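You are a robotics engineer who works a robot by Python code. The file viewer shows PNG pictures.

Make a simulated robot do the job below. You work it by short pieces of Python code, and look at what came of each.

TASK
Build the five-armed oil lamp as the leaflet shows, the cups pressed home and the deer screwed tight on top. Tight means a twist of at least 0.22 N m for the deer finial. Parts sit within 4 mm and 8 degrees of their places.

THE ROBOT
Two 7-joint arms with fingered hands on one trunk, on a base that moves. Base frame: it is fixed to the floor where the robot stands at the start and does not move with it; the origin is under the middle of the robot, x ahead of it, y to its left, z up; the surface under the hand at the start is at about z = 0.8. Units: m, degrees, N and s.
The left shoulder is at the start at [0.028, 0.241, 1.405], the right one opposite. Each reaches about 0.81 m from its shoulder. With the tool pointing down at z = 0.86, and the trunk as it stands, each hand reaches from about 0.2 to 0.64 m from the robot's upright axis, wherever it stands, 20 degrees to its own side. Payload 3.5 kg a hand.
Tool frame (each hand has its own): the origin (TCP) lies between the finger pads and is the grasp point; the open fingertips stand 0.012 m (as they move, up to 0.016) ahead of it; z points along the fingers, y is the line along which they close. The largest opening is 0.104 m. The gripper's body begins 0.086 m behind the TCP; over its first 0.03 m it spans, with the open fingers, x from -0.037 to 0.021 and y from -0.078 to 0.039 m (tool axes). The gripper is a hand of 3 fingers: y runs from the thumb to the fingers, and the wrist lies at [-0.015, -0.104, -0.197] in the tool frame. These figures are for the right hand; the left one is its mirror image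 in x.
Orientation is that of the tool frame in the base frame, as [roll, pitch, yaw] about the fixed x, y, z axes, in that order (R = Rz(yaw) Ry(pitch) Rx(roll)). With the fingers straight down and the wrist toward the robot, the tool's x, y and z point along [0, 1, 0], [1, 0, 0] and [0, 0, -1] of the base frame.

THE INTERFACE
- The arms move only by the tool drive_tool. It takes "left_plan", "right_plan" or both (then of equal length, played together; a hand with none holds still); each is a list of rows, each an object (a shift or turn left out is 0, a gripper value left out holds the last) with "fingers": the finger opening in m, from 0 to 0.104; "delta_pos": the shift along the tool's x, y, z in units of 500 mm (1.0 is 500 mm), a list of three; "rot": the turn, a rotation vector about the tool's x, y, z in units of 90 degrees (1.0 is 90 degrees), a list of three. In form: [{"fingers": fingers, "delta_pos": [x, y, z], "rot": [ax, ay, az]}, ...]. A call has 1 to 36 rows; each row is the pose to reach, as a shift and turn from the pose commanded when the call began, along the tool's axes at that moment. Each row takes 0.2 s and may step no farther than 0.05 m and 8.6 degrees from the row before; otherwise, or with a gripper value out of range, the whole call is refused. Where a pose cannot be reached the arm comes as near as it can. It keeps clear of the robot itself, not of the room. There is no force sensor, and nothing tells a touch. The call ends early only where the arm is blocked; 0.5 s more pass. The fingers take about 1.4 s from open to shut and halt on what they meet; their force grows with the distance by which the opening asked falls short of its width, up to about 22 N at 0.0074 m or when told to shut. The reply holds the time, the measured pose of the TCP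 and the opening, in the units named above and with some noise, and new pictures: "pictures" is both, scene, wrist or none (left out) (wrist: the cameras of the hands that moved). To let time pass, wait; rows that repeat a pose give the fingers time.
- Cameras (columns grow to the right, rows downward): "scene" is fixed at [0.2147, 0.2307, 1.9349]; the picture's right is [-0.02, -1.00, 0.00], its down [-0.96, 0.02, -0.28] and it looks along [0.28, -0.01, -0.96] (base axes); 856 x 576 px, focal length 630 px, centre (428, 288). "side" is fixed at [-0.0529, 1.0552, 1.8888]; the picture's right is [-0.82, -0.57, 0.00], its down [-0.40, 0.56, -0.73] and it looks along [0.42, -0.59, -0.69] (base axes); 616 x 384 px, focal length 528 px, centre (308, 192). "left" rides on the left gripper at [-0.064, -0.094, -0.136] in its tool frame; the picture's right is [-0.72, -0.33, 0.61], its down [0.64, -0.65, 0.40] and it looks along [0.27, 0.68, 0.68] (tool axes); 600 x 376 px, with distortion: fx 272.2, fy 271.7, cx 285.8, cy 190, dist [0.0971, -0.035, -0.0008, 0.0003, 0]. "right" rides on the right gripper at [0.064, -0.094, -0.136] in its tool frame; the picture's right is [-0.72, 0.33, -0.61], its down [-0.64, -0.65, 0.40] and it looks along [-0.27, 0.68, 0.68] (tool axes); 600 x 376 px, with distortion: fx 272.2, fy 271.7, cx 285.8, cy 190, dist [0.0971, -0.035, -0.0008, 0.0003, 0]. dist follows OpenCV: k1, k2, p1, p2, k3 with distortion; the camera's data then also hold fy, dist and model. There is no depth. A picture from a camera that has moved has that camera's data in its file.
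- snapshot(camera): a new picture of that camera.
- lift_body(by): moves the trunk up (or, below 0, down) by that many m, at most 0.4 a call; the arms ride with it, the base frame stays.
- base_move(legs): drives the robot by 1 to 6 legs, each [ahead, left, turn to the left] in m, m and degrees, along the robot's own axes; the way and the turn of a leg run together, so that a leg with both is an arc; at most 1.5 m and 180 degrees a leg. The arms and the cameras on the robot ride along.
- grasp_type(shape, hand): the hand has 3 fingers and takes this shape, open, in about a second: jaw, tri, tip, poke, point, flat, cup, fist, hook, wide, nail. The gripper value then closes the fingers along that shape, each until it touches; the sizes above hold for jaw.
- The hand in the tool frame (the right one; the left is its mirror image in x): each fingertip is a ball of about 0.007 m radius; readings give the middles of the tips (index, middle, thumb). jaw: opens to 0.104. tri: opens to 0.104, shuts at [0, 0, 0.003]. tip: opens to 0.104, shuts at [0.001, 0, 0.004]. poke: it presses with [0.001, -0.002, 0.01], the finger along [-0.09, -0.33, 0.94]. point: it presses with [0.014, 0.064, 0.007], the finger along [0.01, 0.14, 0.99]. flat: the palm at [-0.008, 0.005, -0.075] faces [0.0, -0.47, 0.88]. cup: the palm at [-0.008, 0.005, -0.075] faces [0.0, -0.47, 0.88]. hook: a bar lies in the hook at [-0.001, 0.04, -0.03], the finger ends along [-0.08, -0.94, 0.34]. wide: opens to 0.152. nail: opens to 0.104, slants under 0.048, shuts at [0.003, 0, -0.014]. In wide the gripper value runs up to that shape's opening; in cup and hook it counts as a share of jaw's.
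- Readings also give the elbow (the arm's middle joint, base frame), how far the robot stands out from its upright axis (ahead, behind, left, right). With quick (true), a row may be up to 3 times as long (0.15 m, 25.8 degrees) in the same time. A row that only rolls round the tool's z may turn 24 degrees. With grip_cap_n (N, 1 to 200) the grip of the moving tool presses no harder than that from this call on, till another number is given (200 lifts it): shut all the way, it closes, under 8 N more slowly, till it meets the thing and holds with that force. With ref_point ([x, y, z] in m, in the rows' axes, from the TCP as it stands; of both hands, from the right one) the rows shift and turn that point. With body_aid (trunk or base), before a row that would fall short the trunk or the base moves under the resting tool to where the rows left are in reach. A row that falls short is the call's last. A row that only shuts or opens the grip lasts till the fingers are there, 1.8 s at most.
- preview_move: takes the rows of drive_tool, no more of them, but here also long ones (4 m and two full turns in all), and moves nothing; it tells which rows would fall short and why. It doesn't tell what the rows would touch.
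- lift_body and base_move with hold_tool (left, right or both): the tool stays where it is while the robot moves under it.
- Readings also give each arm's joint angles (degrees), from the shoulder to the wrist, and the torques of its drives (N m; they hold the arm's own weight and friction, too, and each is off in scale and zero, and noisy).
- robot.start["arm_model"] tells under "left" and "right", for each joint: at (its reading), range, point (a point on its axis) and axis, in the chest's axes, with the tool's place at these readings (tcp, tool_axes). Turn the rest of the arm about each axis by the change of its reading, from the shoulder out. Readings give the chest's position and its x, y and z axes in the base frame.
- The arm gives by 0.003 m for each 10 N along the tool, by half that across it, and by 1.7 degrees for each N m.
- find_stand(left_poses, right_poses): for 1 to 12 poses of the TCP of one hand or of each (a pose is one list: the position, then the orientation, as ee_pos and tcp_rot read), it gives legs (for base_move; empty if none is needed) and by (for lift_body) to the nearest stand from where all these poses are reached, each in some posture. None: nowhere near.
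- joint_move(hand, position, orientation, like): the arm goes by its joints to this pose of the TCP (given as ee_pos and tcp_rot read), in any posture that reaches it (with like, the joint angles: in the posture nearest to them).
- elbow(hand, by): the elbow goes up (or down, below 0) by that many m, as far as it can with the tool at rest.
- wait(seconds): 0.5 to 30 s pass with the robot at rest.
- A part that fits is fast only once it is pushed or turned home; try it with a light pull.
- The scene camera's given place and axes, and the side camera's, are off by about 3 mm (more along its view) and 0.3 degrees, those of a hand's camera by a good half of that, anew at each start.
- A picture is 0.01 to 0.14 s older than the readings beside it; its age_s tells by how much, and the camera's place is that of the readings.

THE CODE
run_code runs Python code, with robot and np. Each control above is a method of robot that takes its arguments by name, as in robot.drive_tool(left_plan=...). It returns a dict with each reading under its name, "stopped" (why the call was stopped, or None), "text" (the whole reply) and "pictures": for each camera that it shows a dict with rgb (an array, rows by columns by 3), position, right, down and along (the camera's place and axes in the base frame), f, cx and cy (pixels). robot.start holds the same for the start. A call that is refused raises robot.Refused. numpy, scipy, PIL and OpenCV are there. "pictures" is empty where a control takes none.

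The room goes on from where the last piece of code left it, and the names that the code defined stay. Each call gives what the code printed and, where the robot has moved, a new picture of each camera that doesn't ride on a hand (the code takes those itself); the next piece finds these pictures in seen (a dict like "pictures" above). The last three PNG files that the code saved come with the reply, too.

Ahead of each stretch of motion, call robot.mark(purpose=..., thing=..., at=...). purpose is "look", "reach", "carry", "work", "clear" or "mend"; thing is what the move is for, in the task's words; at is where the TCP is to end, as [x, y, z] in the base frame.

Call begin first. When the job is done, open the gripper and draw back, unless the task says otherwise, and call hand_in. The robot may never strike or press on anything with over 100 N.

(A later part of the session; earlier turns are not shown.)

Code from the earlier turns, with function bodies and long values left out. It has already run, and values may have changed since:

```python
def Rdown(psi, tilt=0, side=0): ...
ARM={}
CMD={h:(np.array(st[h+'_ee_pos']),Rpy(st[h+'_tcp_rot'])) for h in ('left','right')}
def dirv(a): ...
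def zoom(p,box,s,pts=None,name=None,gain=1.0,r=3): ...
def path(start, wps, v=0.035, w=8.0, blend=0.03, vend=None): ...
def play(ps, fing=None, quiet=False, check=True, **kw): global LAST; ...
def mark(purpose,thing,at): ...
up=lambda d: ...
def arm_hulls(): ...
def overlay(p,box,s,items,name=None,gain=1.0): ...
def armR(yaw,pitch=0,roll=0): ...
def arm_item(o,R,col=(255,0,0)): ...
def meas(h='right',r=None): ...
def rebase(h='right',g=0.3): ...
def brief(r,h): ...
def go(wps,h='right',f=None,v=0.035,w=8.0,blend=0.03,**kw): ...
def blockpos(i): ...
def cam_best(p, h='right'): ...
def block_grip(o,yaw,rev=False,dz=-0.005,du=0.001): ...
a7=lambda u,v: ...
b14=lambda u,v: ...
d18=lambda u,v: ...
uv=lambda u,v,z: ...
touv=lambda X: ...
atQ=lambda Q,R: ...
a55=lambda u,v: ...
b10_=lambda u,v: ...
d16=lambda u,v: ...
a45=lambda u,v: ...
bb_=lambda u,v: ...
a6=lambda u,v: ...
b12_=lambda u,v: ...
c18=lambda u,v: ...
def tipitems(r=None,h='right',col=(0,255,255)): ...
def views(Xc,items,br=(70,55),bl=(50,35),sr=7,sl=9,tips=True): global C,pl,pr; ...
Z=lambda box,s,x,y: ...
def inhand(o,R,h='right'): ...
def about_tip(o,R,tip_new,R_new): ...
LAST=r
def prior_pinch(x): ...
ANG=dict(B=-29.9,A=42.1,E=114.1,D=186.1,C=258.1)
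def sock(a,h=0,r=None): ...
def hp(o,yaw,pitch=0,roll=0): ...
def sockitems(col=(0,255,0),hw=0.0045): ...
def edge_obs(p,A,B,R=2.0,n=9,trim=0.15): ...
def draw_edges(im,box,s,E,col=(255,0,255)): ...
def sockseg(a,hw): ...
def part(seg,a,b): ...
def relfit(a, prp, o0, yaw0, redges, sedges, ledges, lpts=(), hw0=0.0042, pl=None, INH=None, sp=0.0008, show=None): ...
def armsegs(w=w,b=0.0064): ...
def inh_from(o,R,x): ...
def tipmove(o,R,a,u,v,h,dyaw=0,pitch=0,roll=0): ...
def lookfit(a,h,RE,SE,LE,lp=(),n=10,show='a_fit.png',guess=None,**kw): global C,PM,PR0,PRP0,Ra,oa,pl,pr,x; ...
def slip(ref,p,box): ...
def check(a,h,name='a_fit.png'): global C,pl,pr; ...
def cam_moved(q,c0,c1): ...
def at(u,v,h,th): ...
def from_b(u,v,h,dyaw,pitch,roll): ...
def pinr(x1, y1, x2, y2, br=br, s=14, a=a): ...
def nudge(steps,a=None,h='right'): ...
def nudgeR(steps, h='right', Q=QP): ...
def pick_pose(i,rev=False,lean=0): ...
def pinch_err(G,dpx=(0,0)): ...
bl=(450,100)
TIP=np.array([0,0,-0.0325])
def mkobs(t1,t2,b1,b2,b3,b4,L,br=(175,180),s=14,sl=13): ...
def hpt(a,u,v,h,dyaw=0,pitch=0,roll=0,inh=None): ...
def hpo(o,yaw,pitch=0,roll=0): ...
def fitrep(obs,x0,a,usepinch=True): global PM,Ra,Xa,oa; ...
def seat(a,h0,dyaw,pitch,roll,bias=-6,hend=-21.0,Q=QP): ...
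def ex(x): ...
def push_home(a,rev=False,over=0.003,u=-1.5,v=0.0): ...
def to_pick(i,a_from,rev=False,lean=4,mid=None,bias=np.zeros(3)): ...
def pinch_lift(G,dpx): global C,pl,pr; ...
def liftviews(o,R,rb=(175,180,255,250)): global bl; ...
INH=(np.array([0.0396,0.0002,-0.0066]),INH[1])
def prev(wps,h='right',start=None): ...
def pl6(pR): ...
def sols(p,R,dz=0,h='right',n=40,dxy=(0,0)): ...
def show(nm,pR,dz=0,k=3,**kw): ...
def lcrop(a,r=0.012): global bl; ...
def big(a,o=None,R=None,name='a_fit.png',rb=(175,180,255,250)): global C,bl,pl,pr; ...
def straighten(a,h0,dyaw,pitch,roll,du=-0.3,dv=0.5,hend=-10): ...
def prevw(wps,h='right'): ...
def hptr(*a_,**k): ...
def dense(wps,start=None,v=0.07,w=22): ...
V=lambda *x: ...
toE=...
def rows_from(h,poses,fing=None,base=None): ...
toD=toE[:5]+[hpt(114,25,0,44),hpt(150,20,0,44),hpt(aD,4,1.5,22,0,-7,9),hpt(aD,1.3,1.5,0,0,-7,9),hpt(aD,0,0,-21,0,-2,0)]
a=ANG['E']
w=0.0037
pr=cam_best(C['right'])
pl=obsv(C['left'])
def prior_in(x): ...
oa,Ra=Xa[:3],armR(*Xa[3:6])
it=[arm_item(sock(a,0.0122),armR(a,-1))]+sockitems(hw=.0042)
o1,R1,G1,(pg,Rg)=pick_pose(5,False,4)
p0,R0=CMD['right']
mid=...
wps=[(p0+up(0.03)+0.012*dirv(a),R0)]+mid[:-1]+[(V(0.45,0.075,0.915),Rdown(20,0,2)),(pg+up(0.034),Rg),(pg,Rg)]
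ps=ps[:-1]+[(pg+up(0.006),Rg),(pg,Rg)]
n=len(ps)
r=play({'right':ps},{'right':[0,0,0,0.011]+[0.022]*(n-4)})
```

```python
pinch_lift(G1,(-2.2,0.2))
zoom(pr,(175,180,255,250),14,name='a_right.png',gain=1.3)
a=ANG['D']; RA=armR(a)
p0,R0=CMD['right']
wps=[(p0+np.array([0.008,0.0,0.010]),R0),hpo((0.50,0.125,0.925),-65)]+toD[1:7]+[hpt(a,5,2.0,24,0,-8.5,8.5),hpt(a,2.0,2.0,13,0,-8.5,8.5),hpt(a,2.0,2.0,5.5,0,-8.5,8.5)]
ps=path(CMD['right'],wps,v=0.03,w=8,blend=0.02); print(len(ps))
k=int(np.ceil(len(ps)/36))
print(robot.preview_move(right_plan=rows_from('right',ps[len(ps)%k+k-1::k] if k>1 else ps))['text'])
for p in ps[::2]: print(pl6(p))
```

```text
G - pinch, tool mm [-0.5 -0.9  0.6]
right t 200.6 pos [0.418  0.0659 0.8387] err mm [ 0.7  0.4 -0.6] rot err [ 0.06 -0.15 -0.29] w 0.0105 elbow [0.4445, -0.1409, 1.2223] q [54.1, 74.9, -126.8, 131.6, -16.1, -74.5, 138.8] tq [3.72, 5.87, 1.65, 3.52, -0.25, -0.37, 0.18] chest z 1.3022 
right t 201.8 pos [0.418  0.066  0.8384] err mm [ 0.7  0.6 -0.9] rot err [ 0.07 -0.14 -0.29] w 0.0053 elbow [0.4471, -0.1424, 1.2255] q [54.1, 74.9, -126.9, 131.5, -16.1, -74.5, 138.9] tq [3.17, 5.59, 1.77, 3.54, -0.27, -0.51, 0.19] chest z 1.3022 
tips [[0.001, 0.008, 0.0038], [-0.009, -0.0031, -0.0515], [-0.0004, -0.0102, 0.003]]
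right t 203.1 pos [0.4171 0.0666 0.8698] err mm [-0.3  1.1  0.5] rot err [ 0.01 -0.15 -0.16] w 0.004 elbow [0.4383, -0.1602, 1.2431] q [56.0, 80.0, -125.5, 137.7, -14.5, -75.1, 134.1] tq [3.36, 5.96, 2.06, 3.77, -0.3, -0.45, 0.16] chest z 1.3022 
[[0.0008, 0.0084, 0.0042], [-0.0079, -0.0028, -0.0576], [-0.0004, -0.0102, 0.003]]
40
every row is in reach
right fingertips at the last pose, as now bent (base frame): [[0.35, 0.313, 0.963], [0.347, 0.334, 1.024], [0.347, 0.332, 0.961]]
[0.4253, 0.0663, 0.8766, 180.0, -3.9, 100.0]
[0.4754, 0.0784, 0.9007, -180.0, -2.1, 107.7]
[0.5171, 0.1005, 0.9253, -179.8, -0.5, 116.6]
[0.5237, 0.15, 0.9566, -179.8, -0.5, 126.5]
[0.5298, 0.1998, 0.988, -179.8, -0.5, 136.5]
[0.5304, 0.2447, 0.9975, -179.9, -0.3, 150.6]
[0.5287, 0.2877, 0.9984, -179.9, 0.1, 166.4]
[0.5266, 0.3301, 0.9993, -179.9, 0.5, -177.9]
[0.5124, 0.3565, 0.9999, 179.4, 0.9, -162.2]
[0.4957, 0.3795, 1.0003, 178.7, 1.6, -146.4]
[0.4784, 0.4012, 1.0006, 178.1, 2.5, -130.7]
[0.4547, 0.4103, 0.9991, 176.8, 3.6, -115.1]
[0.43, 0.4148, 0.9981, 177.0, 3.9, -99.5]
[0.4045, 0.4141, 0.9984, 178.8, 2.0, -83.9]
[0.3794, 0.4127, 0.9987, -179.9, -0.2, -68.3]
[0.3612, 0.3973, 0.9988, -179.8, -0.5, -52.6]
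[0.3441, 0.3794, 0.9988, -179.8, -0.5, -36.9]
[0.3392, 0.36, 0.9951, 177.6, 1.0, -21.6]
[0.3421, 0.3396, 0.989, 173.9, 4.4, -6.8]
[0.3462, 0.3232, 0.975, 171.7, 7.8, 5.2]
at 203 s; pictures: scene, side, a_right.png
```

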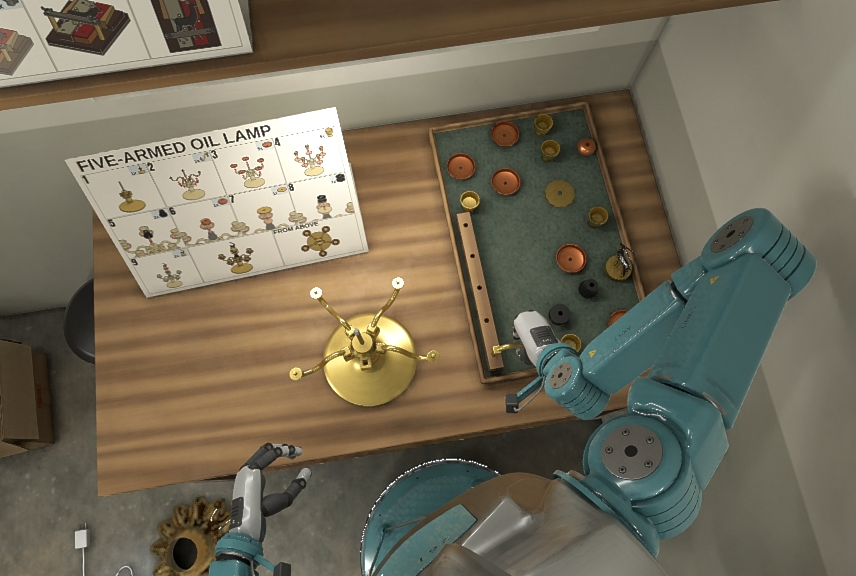

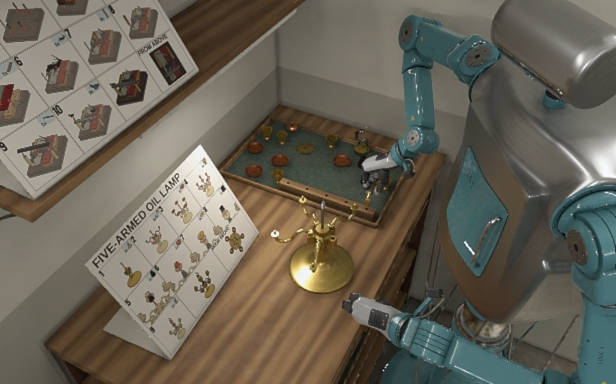

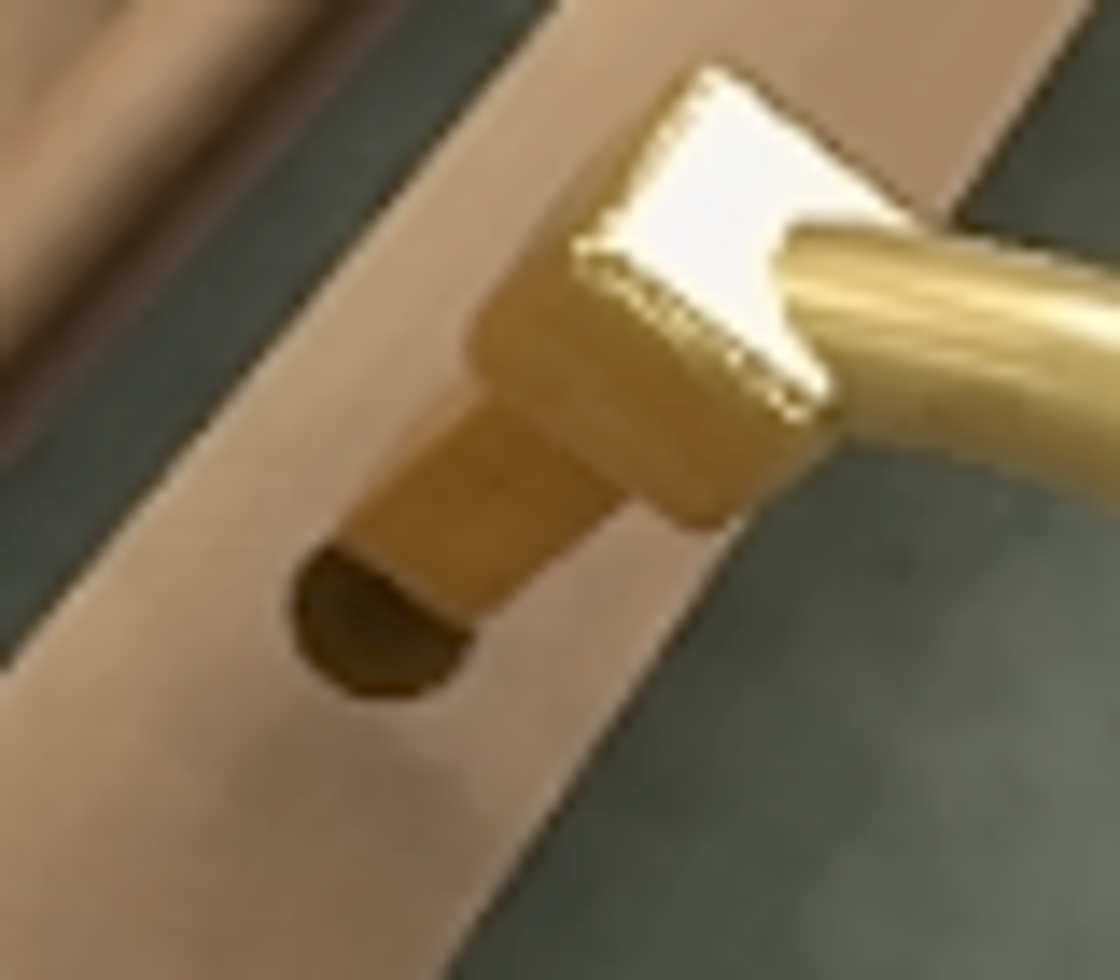

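```python
pL,RL=meas('left'); tl=pL+np.array(LAST['left_fingertips'])@RL.T; print(tl.round(3),pL.round(3),RL.round(2))
H=np.vstack(arm_hulls())
dm=[]
for p,R in ps:
    o=p+R@INH[0]; Rr=R@INH[1]; X=o+H@Rr.T
    dm.append((min(np.linalg.norm(X-t,axis=1).min() for t in tl).round(3),X[:,2].min().round(3)))
print(dm[22:])
for nm,pp in [('hover',ps[-1]),('seat',hpt(a,0,0,-20,0,-2,0))]: show(nm,pp)
print(ARM['right']['rng'])
```

```text
[[0.248 0.431 0.922]
 [0.244 0.442 0.91 ]
 [0.215 0.42  0.911]] [0.23  0.429 0.918] [[-0.22  0.87  0.43]
 [ 0.67  0.46 -0.58]
 [-0.71  0.16 -0.69]]
[(np.float64(0.199), np.float64(0.97)), (np.float64(0.191), np.float64(0.969)), (np.float64(0.184), np.float64(0.969)), (np.float64(0.174), np.float64(0.97)), (np.float64(0.159), np.float64(0.971)), (np.float64(0.144), np.float64(0.972)), (np.float64(0.129), np.float64(0.973)), (np.float64(0.115), np.float64(0.973)), (np.float64(0.104), np.float64(0.973)), (np.float64(0.095), np.float64(0.973)), (np.float64(0.09), np.float64(0.973)), (np.float64(0.089), np.float64(0.972)), (np.float64(0.095), np.float64(0.968)), (np.float64(0.104), np.float64(0.964)), (np.float64(0.114), np.float64(0.96)), (np.float64(0.126), np.float64(0.955)), (np.float64(0.131), np.float64(0.943)), (np.float64(0.127), np.float64(0.934))]
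hover dz 0 n 8
   marg 16 [ 100.    1. -131.   80.  -55.   94.   10.] elbow [0.41 0.24 1.31]
   marg 1 [  81.   10. -103.   80.  102. -114. -161.] elbow [0.44 0.2  1.23]
seat dz 0 n 18
   marg 24 [  92.    9. -121.   90.  -73.   91.   24.] elbow [0.44 0.21 1.28]
   marg 17 [  88.   11. -115.   90.  102.  -96. -155.] elbow [0.44 0.2  1.26]
[[ -66.  170.]
 [ -23.  147.]
 [-147.  147.]
 [   2.  144.]
 [-164.  164.]
 [-115.  115.]
 [-172.  172.]]
at 203 s; pictures: none, as the robot has not moved
```

```python
wps=[(p0+np.array([0.008,0.0,0.010]),R0),hpo((0.50,0.125,0.925),-65)]+toD[1:7]+[hpt(a,5,2.0,24,0,-8.5,7.5),hpt(a,2.0,2.0,13,0,-8.5,7.5),hpt(a,2.0,2.0,5.5,0,-8.5,7.5)]
ps=path(CMD['right'],wps,v=0.033,w=8.5,blend=0.02); print(len(ps))
mark('carry','arm',ps[-1][0])
r=play({'right':ps},check=False); print(r['right_fingertips'])
big(a)
```

```text
37
right t 211.5 pos [0.3505 0.3211 0.9679] err mm [ 2.9 -1.4  2.4] rot err [ 0.14  0.31 -0.21] w 0.0034 elbow [0.4394, 0.2027, 1.2497] q [84.7, 10.3, -107.5, 81.5, 105.4, -109.5, -162.2] tq [13.04, -0.79, 4.48, 0.96, 0.3, -0.72, 0.23] chest z 1.304 
[[0.0011, 0.0087, 0.0038], [-0.009, -0.0018, -0.0585], [0.0001, -0.0111, 0.0034]]
at 212 s; pictures: scene, side, a_right.png, a_left.png
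```

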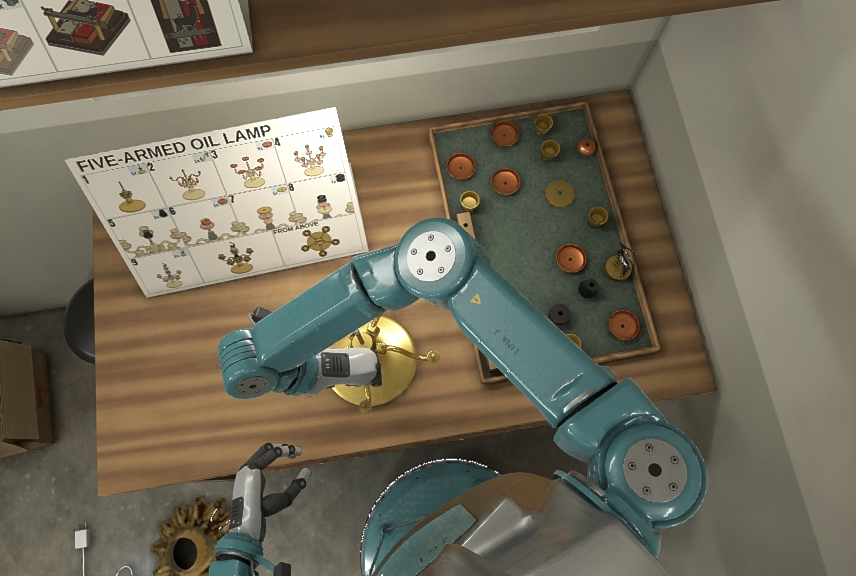

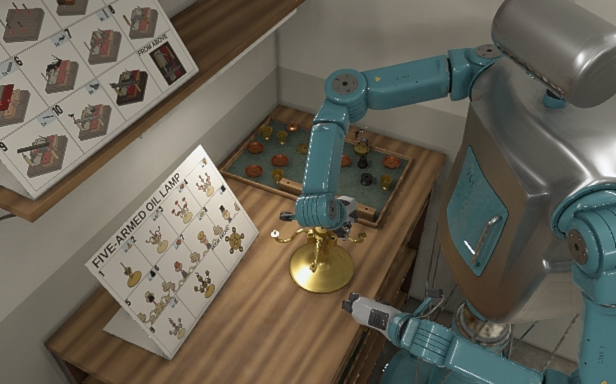

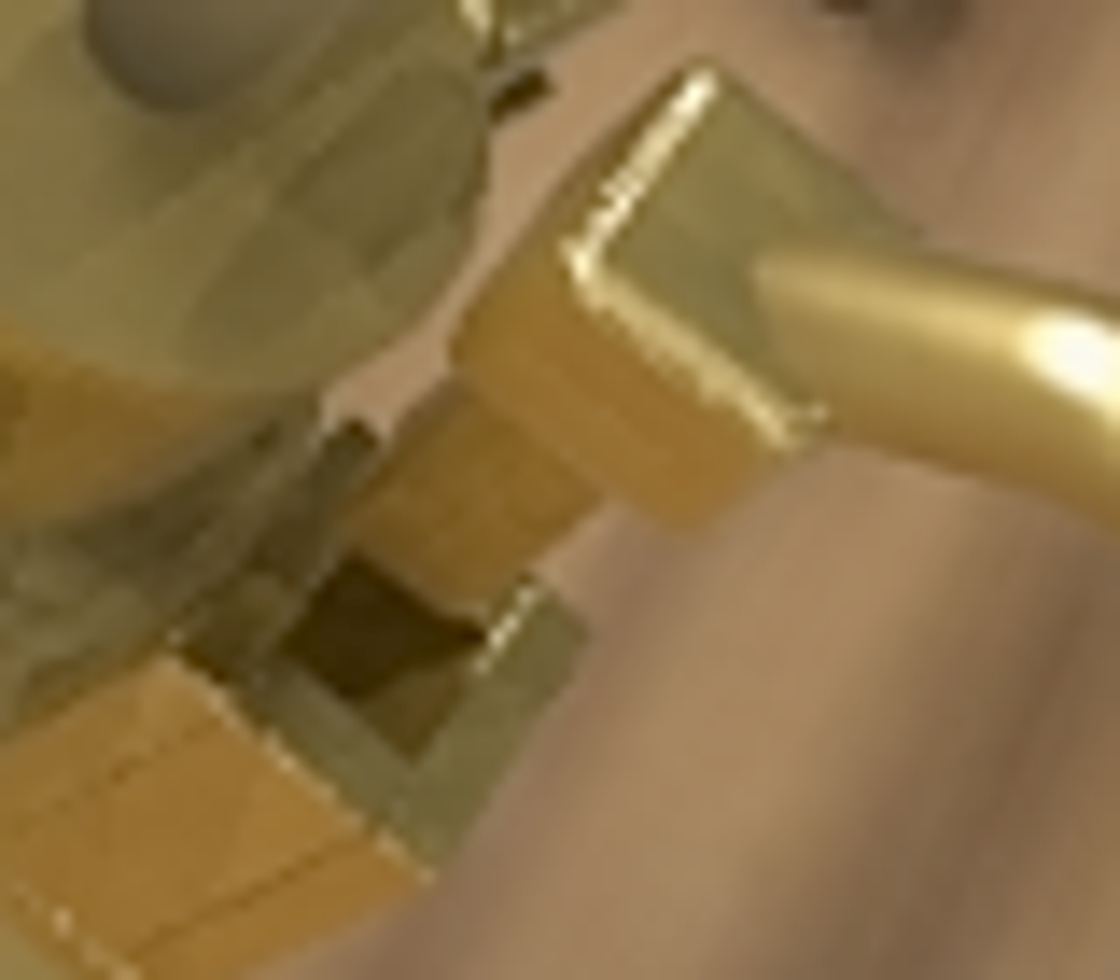

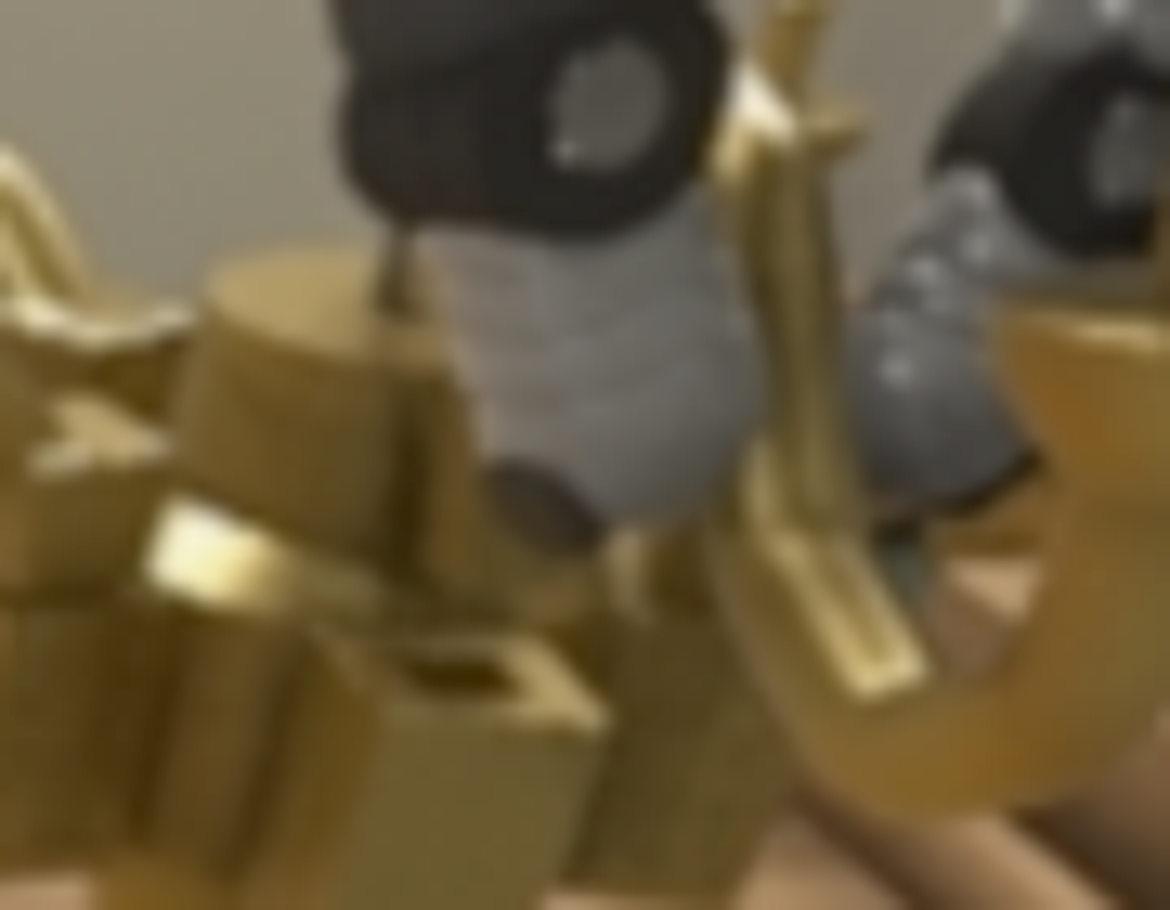

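```python
prp=pinr(275,650,415,765,br=(175,180),a=a)
obs=mkobs((338,535),(462,625),(572,256),(705,68),(808,432),(690,535),[])
fitrep(obs,np.r_[sock(a,0.038),a,-8,8],a)
for c in [(-w,-w),(w,-w),(w,w),(-w,w)]: print(c,(RA.T@(oa+Ra@np.r_[c,TIP[2]]-sock(a))*1000).round(1))
overlay(pl,(bl[0]+10,bl[1]-20,bl[0]+115,bl[1]+70),11,[arm_item(oa,Ra)]+sockitems(hw=.0042),'a_left.png',gain=1.6)
zoom(pl,(bl[0]+20,bl[1]+20,bl[0]+60,bl[1]+60),25,name='a_right.png',gain=2.0)
```

```text
pin [ 1.4  0.8 -0.9]
[-1.2 -0.3  1.2  0.2  0.9  1.   1.   0.  -1.4 -1.6 -0.5  1.   0.7 -1.  -1.1]
tip [-3.6   1.43  7.49] dyaw,pitch,roll [  1.3 -10.1   7.5]
pinch in arm [ 40.7  -1.4 -12.5]
(-0.0037, -0.0037) [-7.1 -2.3  6.4]
(0.0037, -0.0037) [ 0.2 -2.2  7.7]
(0.0037, 0.0037) [-0.1  5.2  8.6]
(-0.0037, 0.0037) [-7.4  5.   7.3]
at 212 s; pictures: a_fit.png, a_left.png, a_right.png
```

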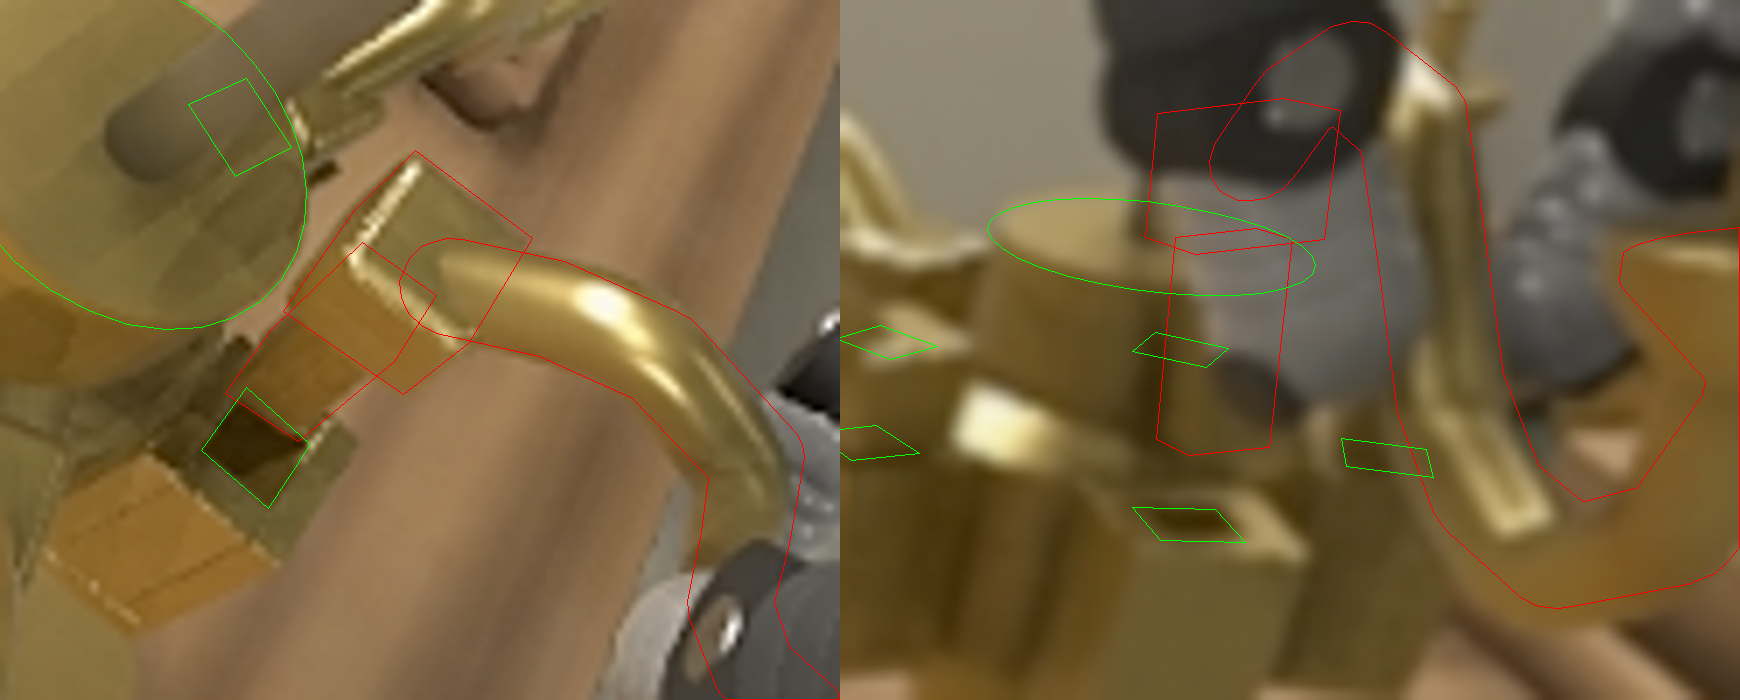

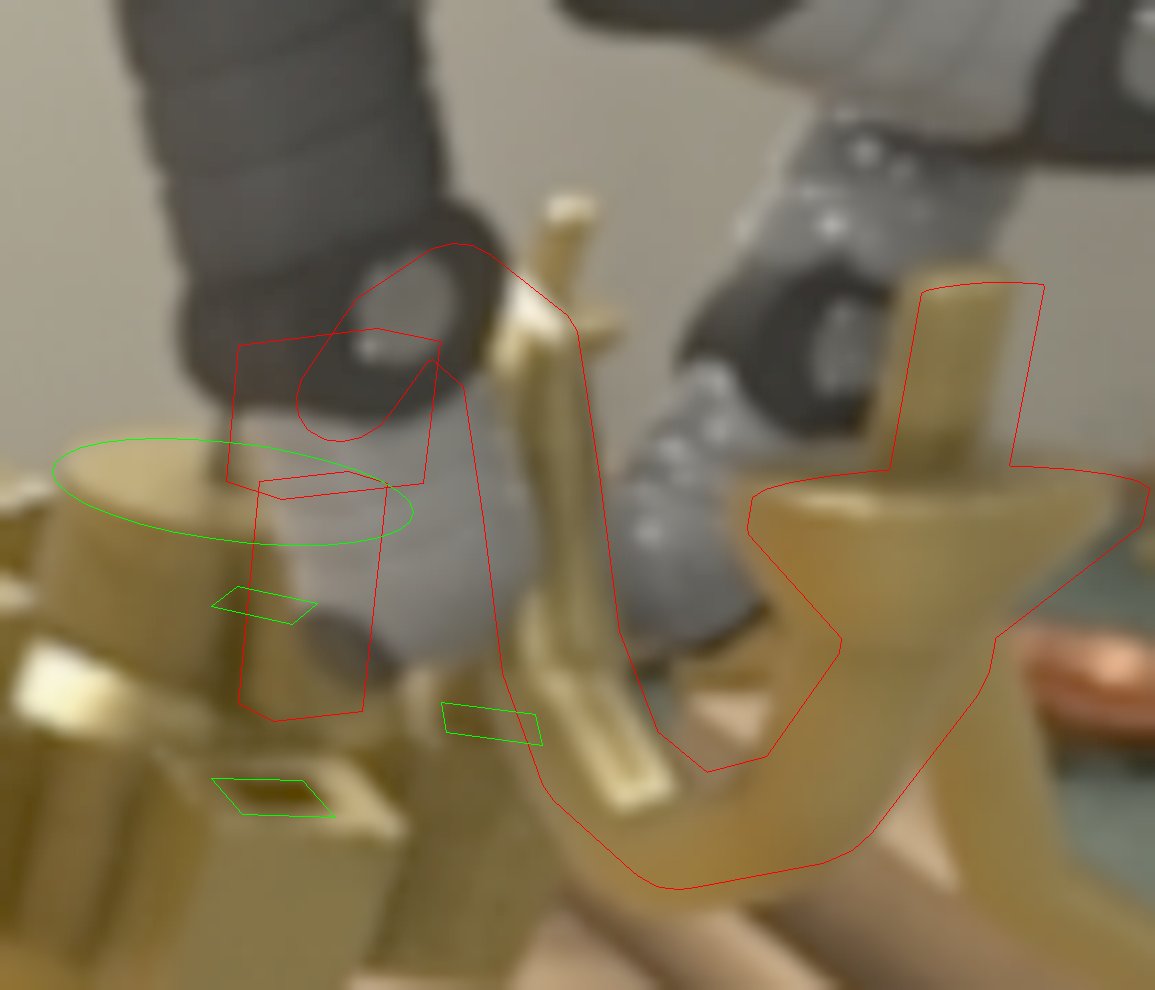

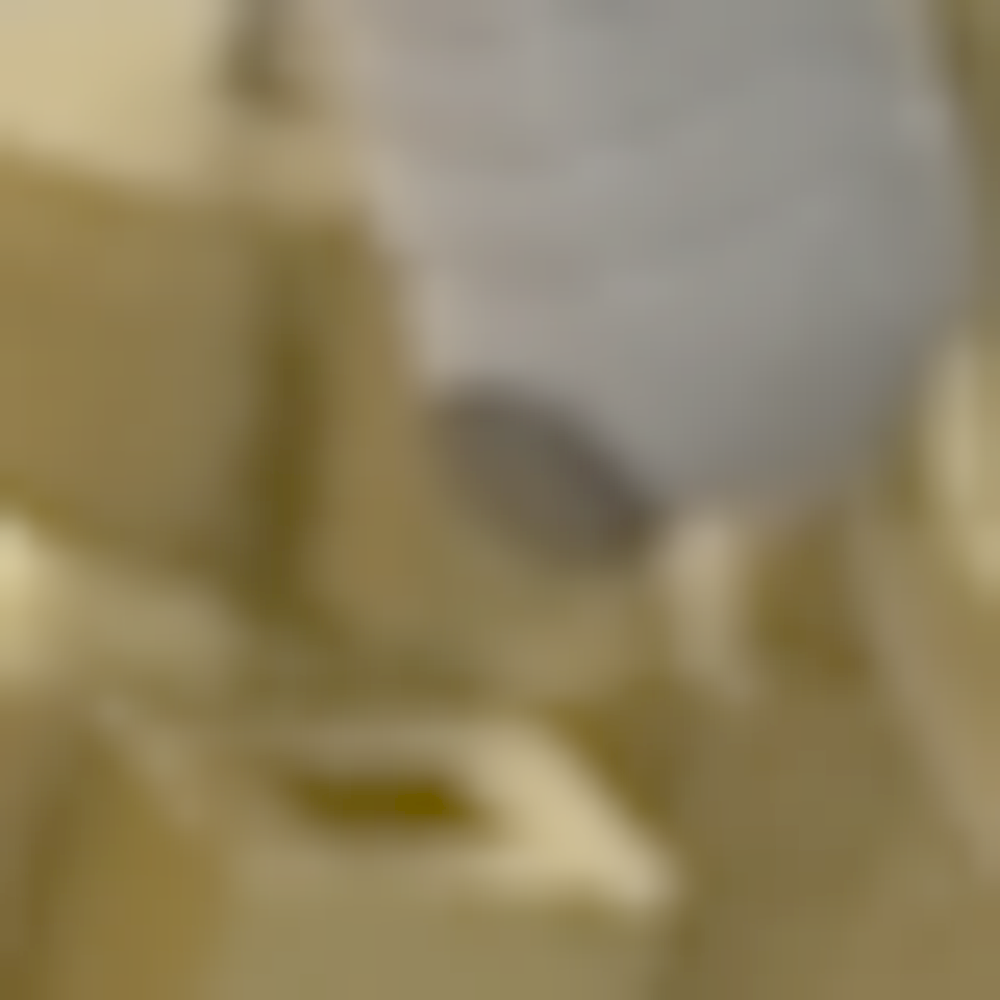

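```python
Ra=armR(a+0.3,-10.1,7.5); oa=sock(a)+RA@np.array([-3.6,1.5,7.6])/1000-Ra@TIP
ps=[tipmove(oa,Ra,a,1.0,2.0,5.5,0,-10,7.8),tipmove(oa,Ra,a,2.0,2.0,3.0,0,-10,8),tipmove(oa,Ra,a,2.0,2.0,1.2,0,-10,8)]
mark('carry','arm',ps[-1][0])
r=play({'right':ps},check=True); big(a)
```

```text
right t 212.6 pos [0.3437 0.3209 0.9617] err mm [ 1.8 -0.9  2.7] rot err [ 0.1  -0.05  0.06] w 0.0034 elbow [0.4359, 0.2061, 1.2437] q [83.7, 9.2, -107.9, 81.1, 105.0, -109.2, -161.0] tq [13.4, -0.09, 4.3, 1.06, 0.33, -0.71, 0.23] chest z 1.304
at 213 s; pictures: scene, side, a_right.png, a_left.png
```

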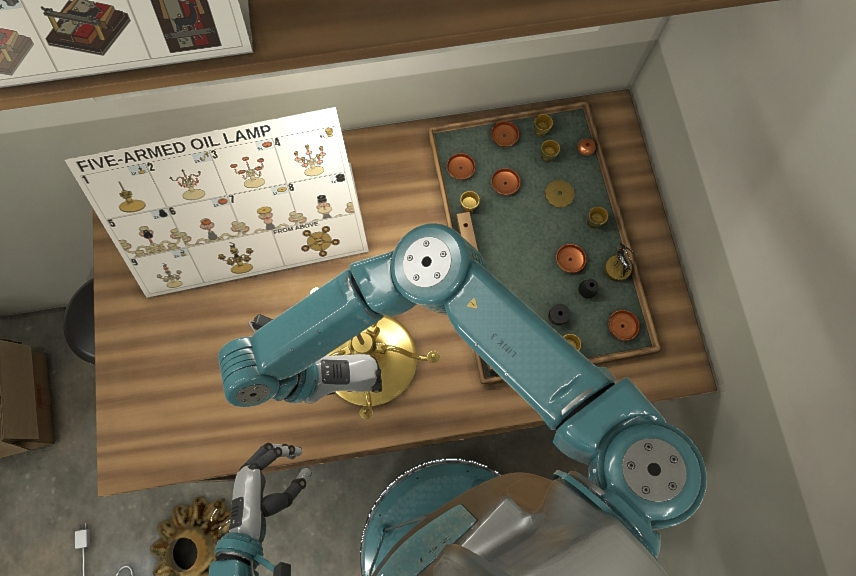

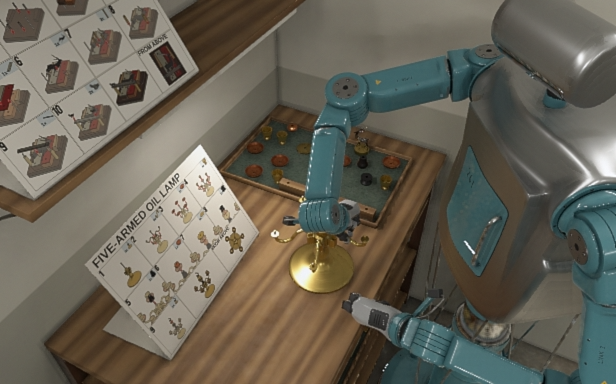

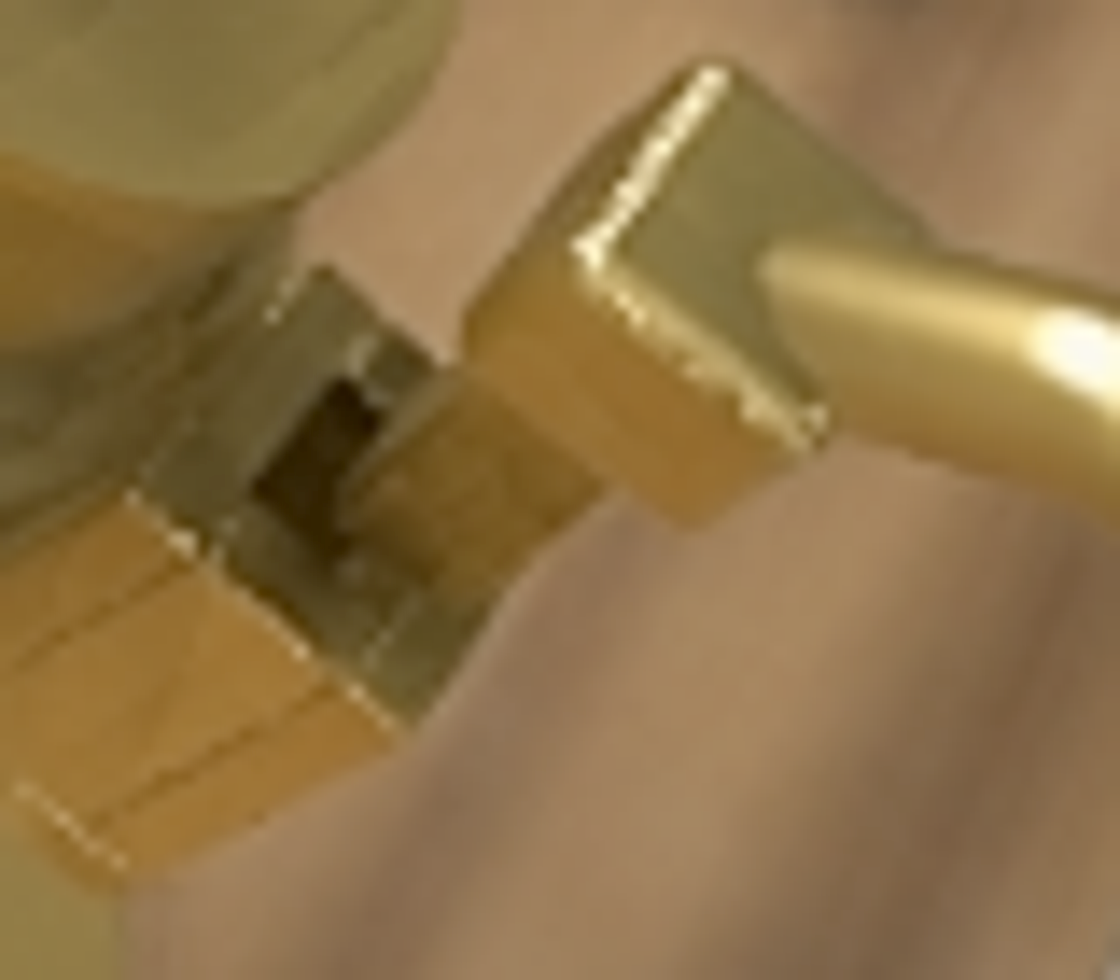

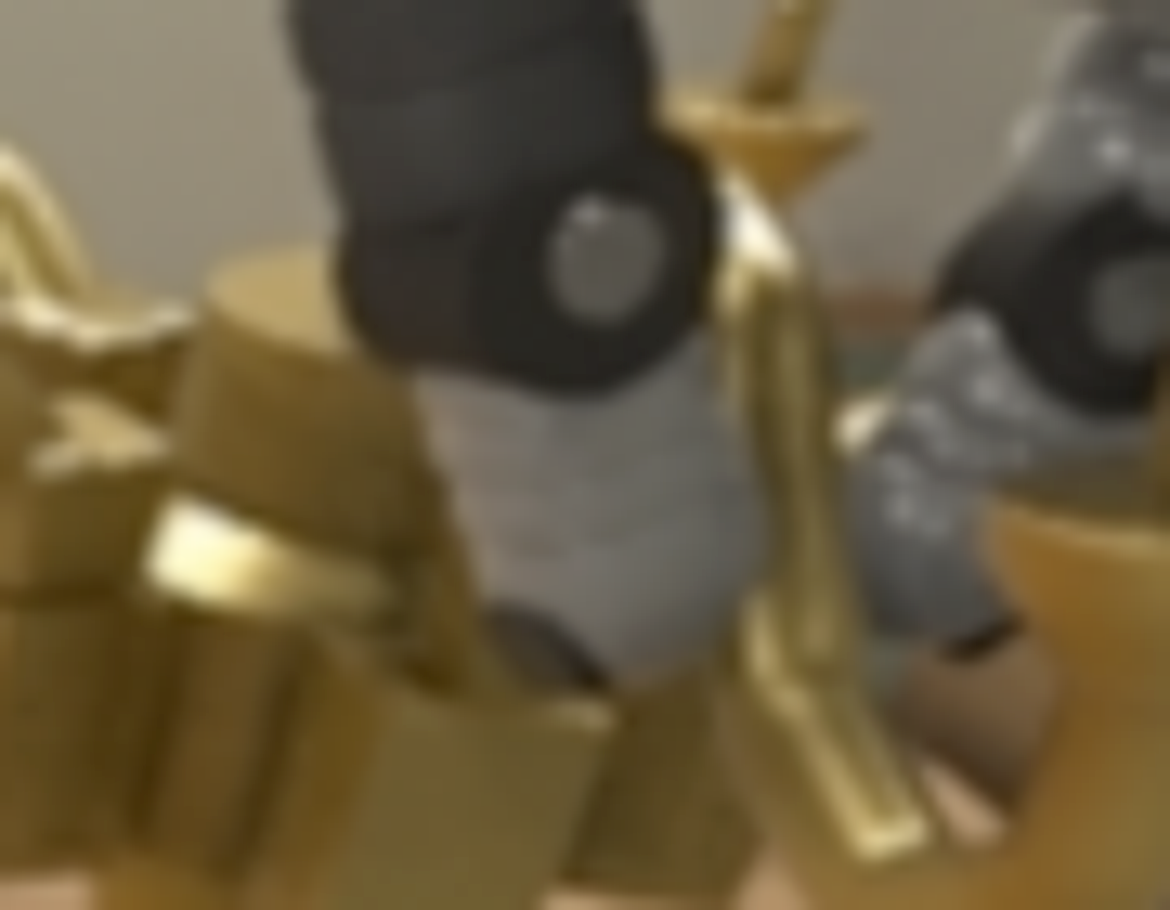

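```python
ps=nudge([(-1.3,-0.7,-0.4),(-2.6,-1.4,-0.9)])
mark('carry','arm',ps[-1][0])
r=play({'right':ps},check=False); big(a)
```

```text
right t 213.3 pos [0.3471 0.3228 0.9602] err mm [ 2.7 -0.6  2.1] rot err [ 0.12 -0.06  0.02] w 0.0034 elbow [0.4354, 0.2128, 1.2403] q [83.6, 9.0, -107.9, 80.0, 104.7, -109.4, -161.9] tq [13.28, -0.87, 4.17, 0.39, 0.08, -0.9, 0.2] chest z 1.304
at 213 s; pictures: scene, side, a_right.png, a_left.png
```

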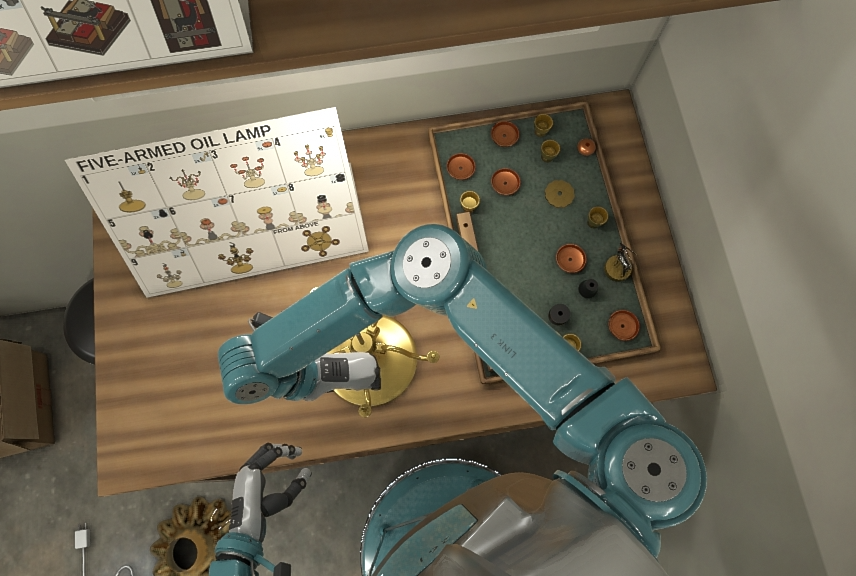

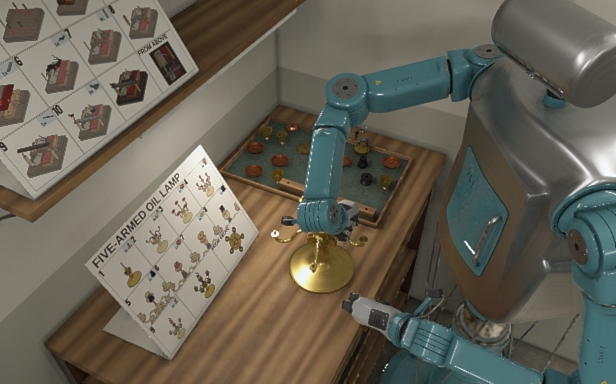

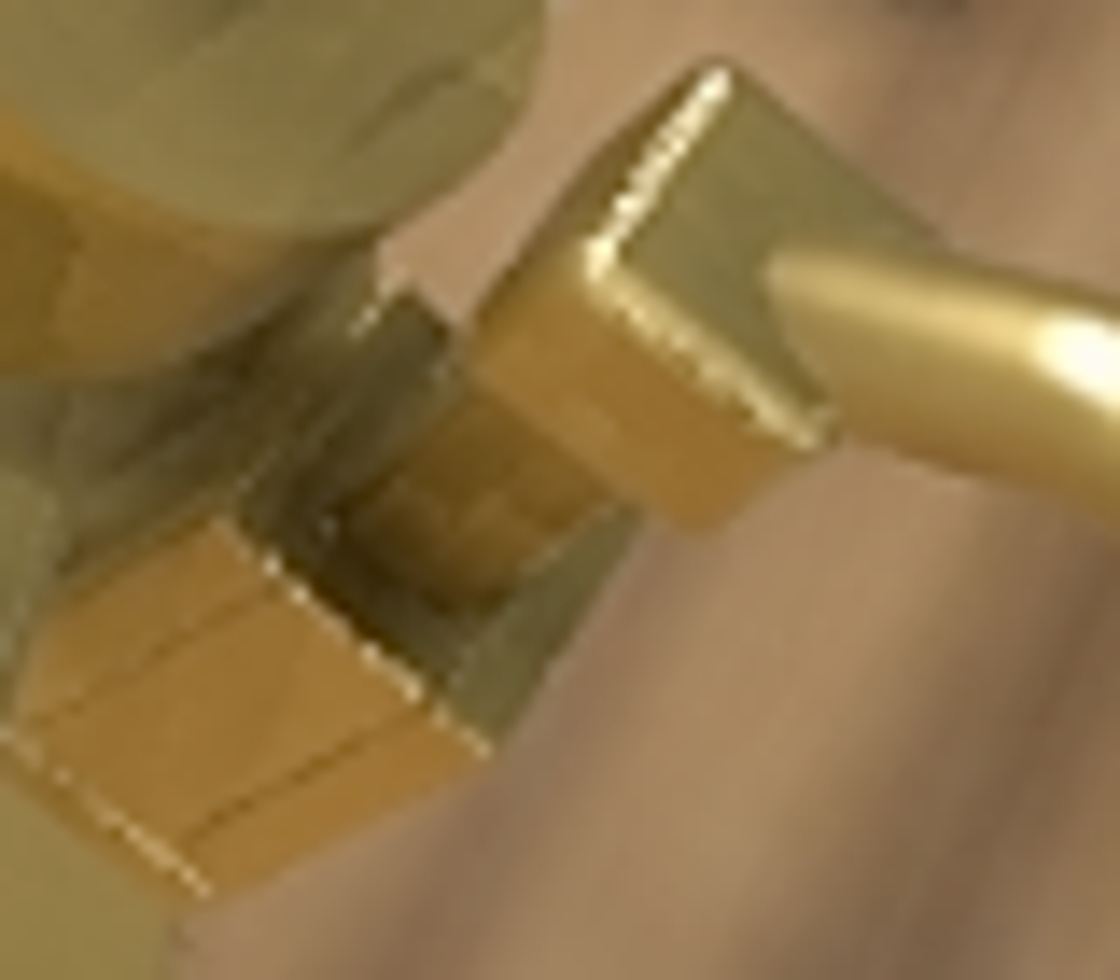

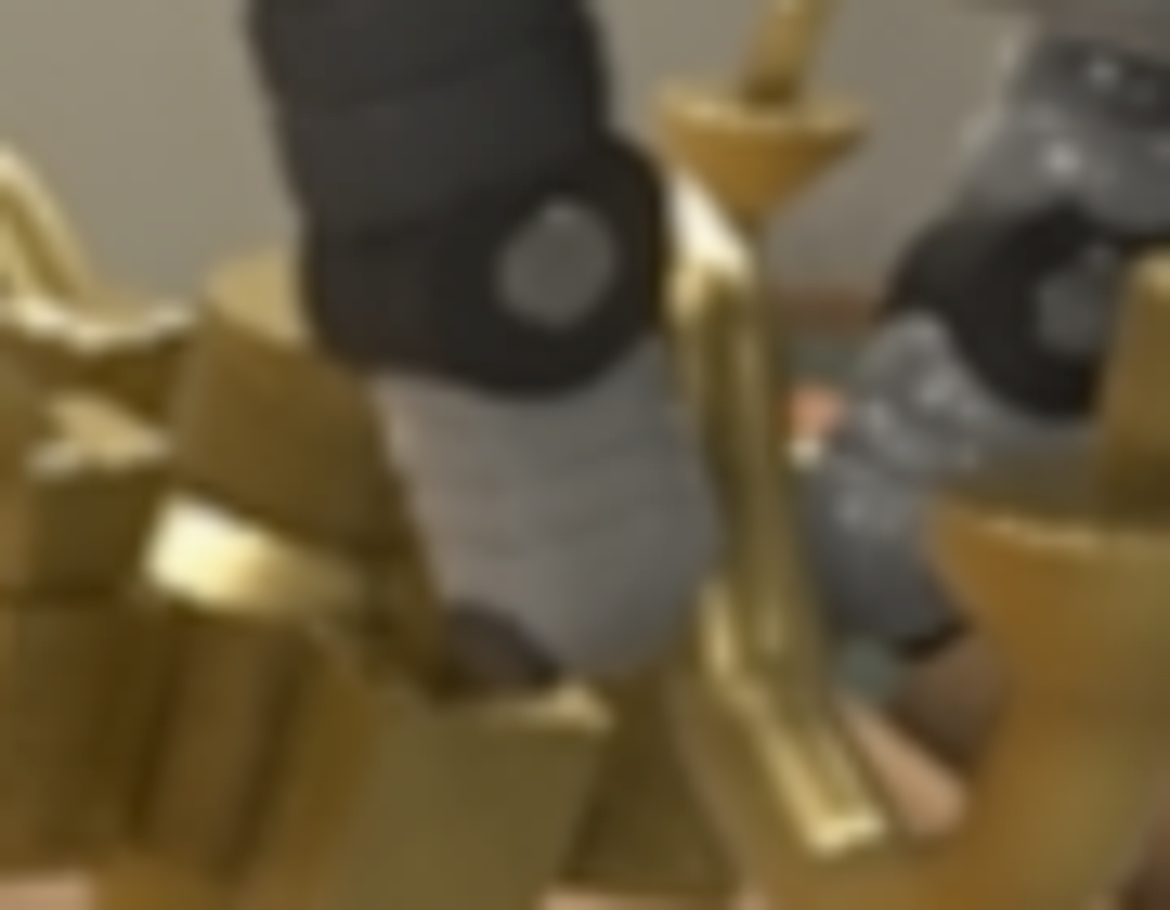

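```python
ps=nudge([(-1.0,-1.0,-0.2),(-1.6,-1.4,-0.8),(-1.7,-1.3,-2.2)])
mark('carry','arm',ps[-1][0])
r=play({'right':ps},check=False); big(a)
```

```text
right t 214.1 pos [0.3467 0.3234 0.9571] err mm [ 0.8 -1.5  1.2] rot err [ 0.1  -0.05  0.07] w 0.0034 elbow [0.4358, 0.2112, 1.2386] q [83.3, 8.8, -108.0, 79.2, 104.4, -109.4, -162.5] tq [13.58, -0.05, 3.69, -0.15, -0.37, -0.75, 0.28] chest z 1.304
at 214 s; pictures: scene, side, a_right.png, a_left.png
```

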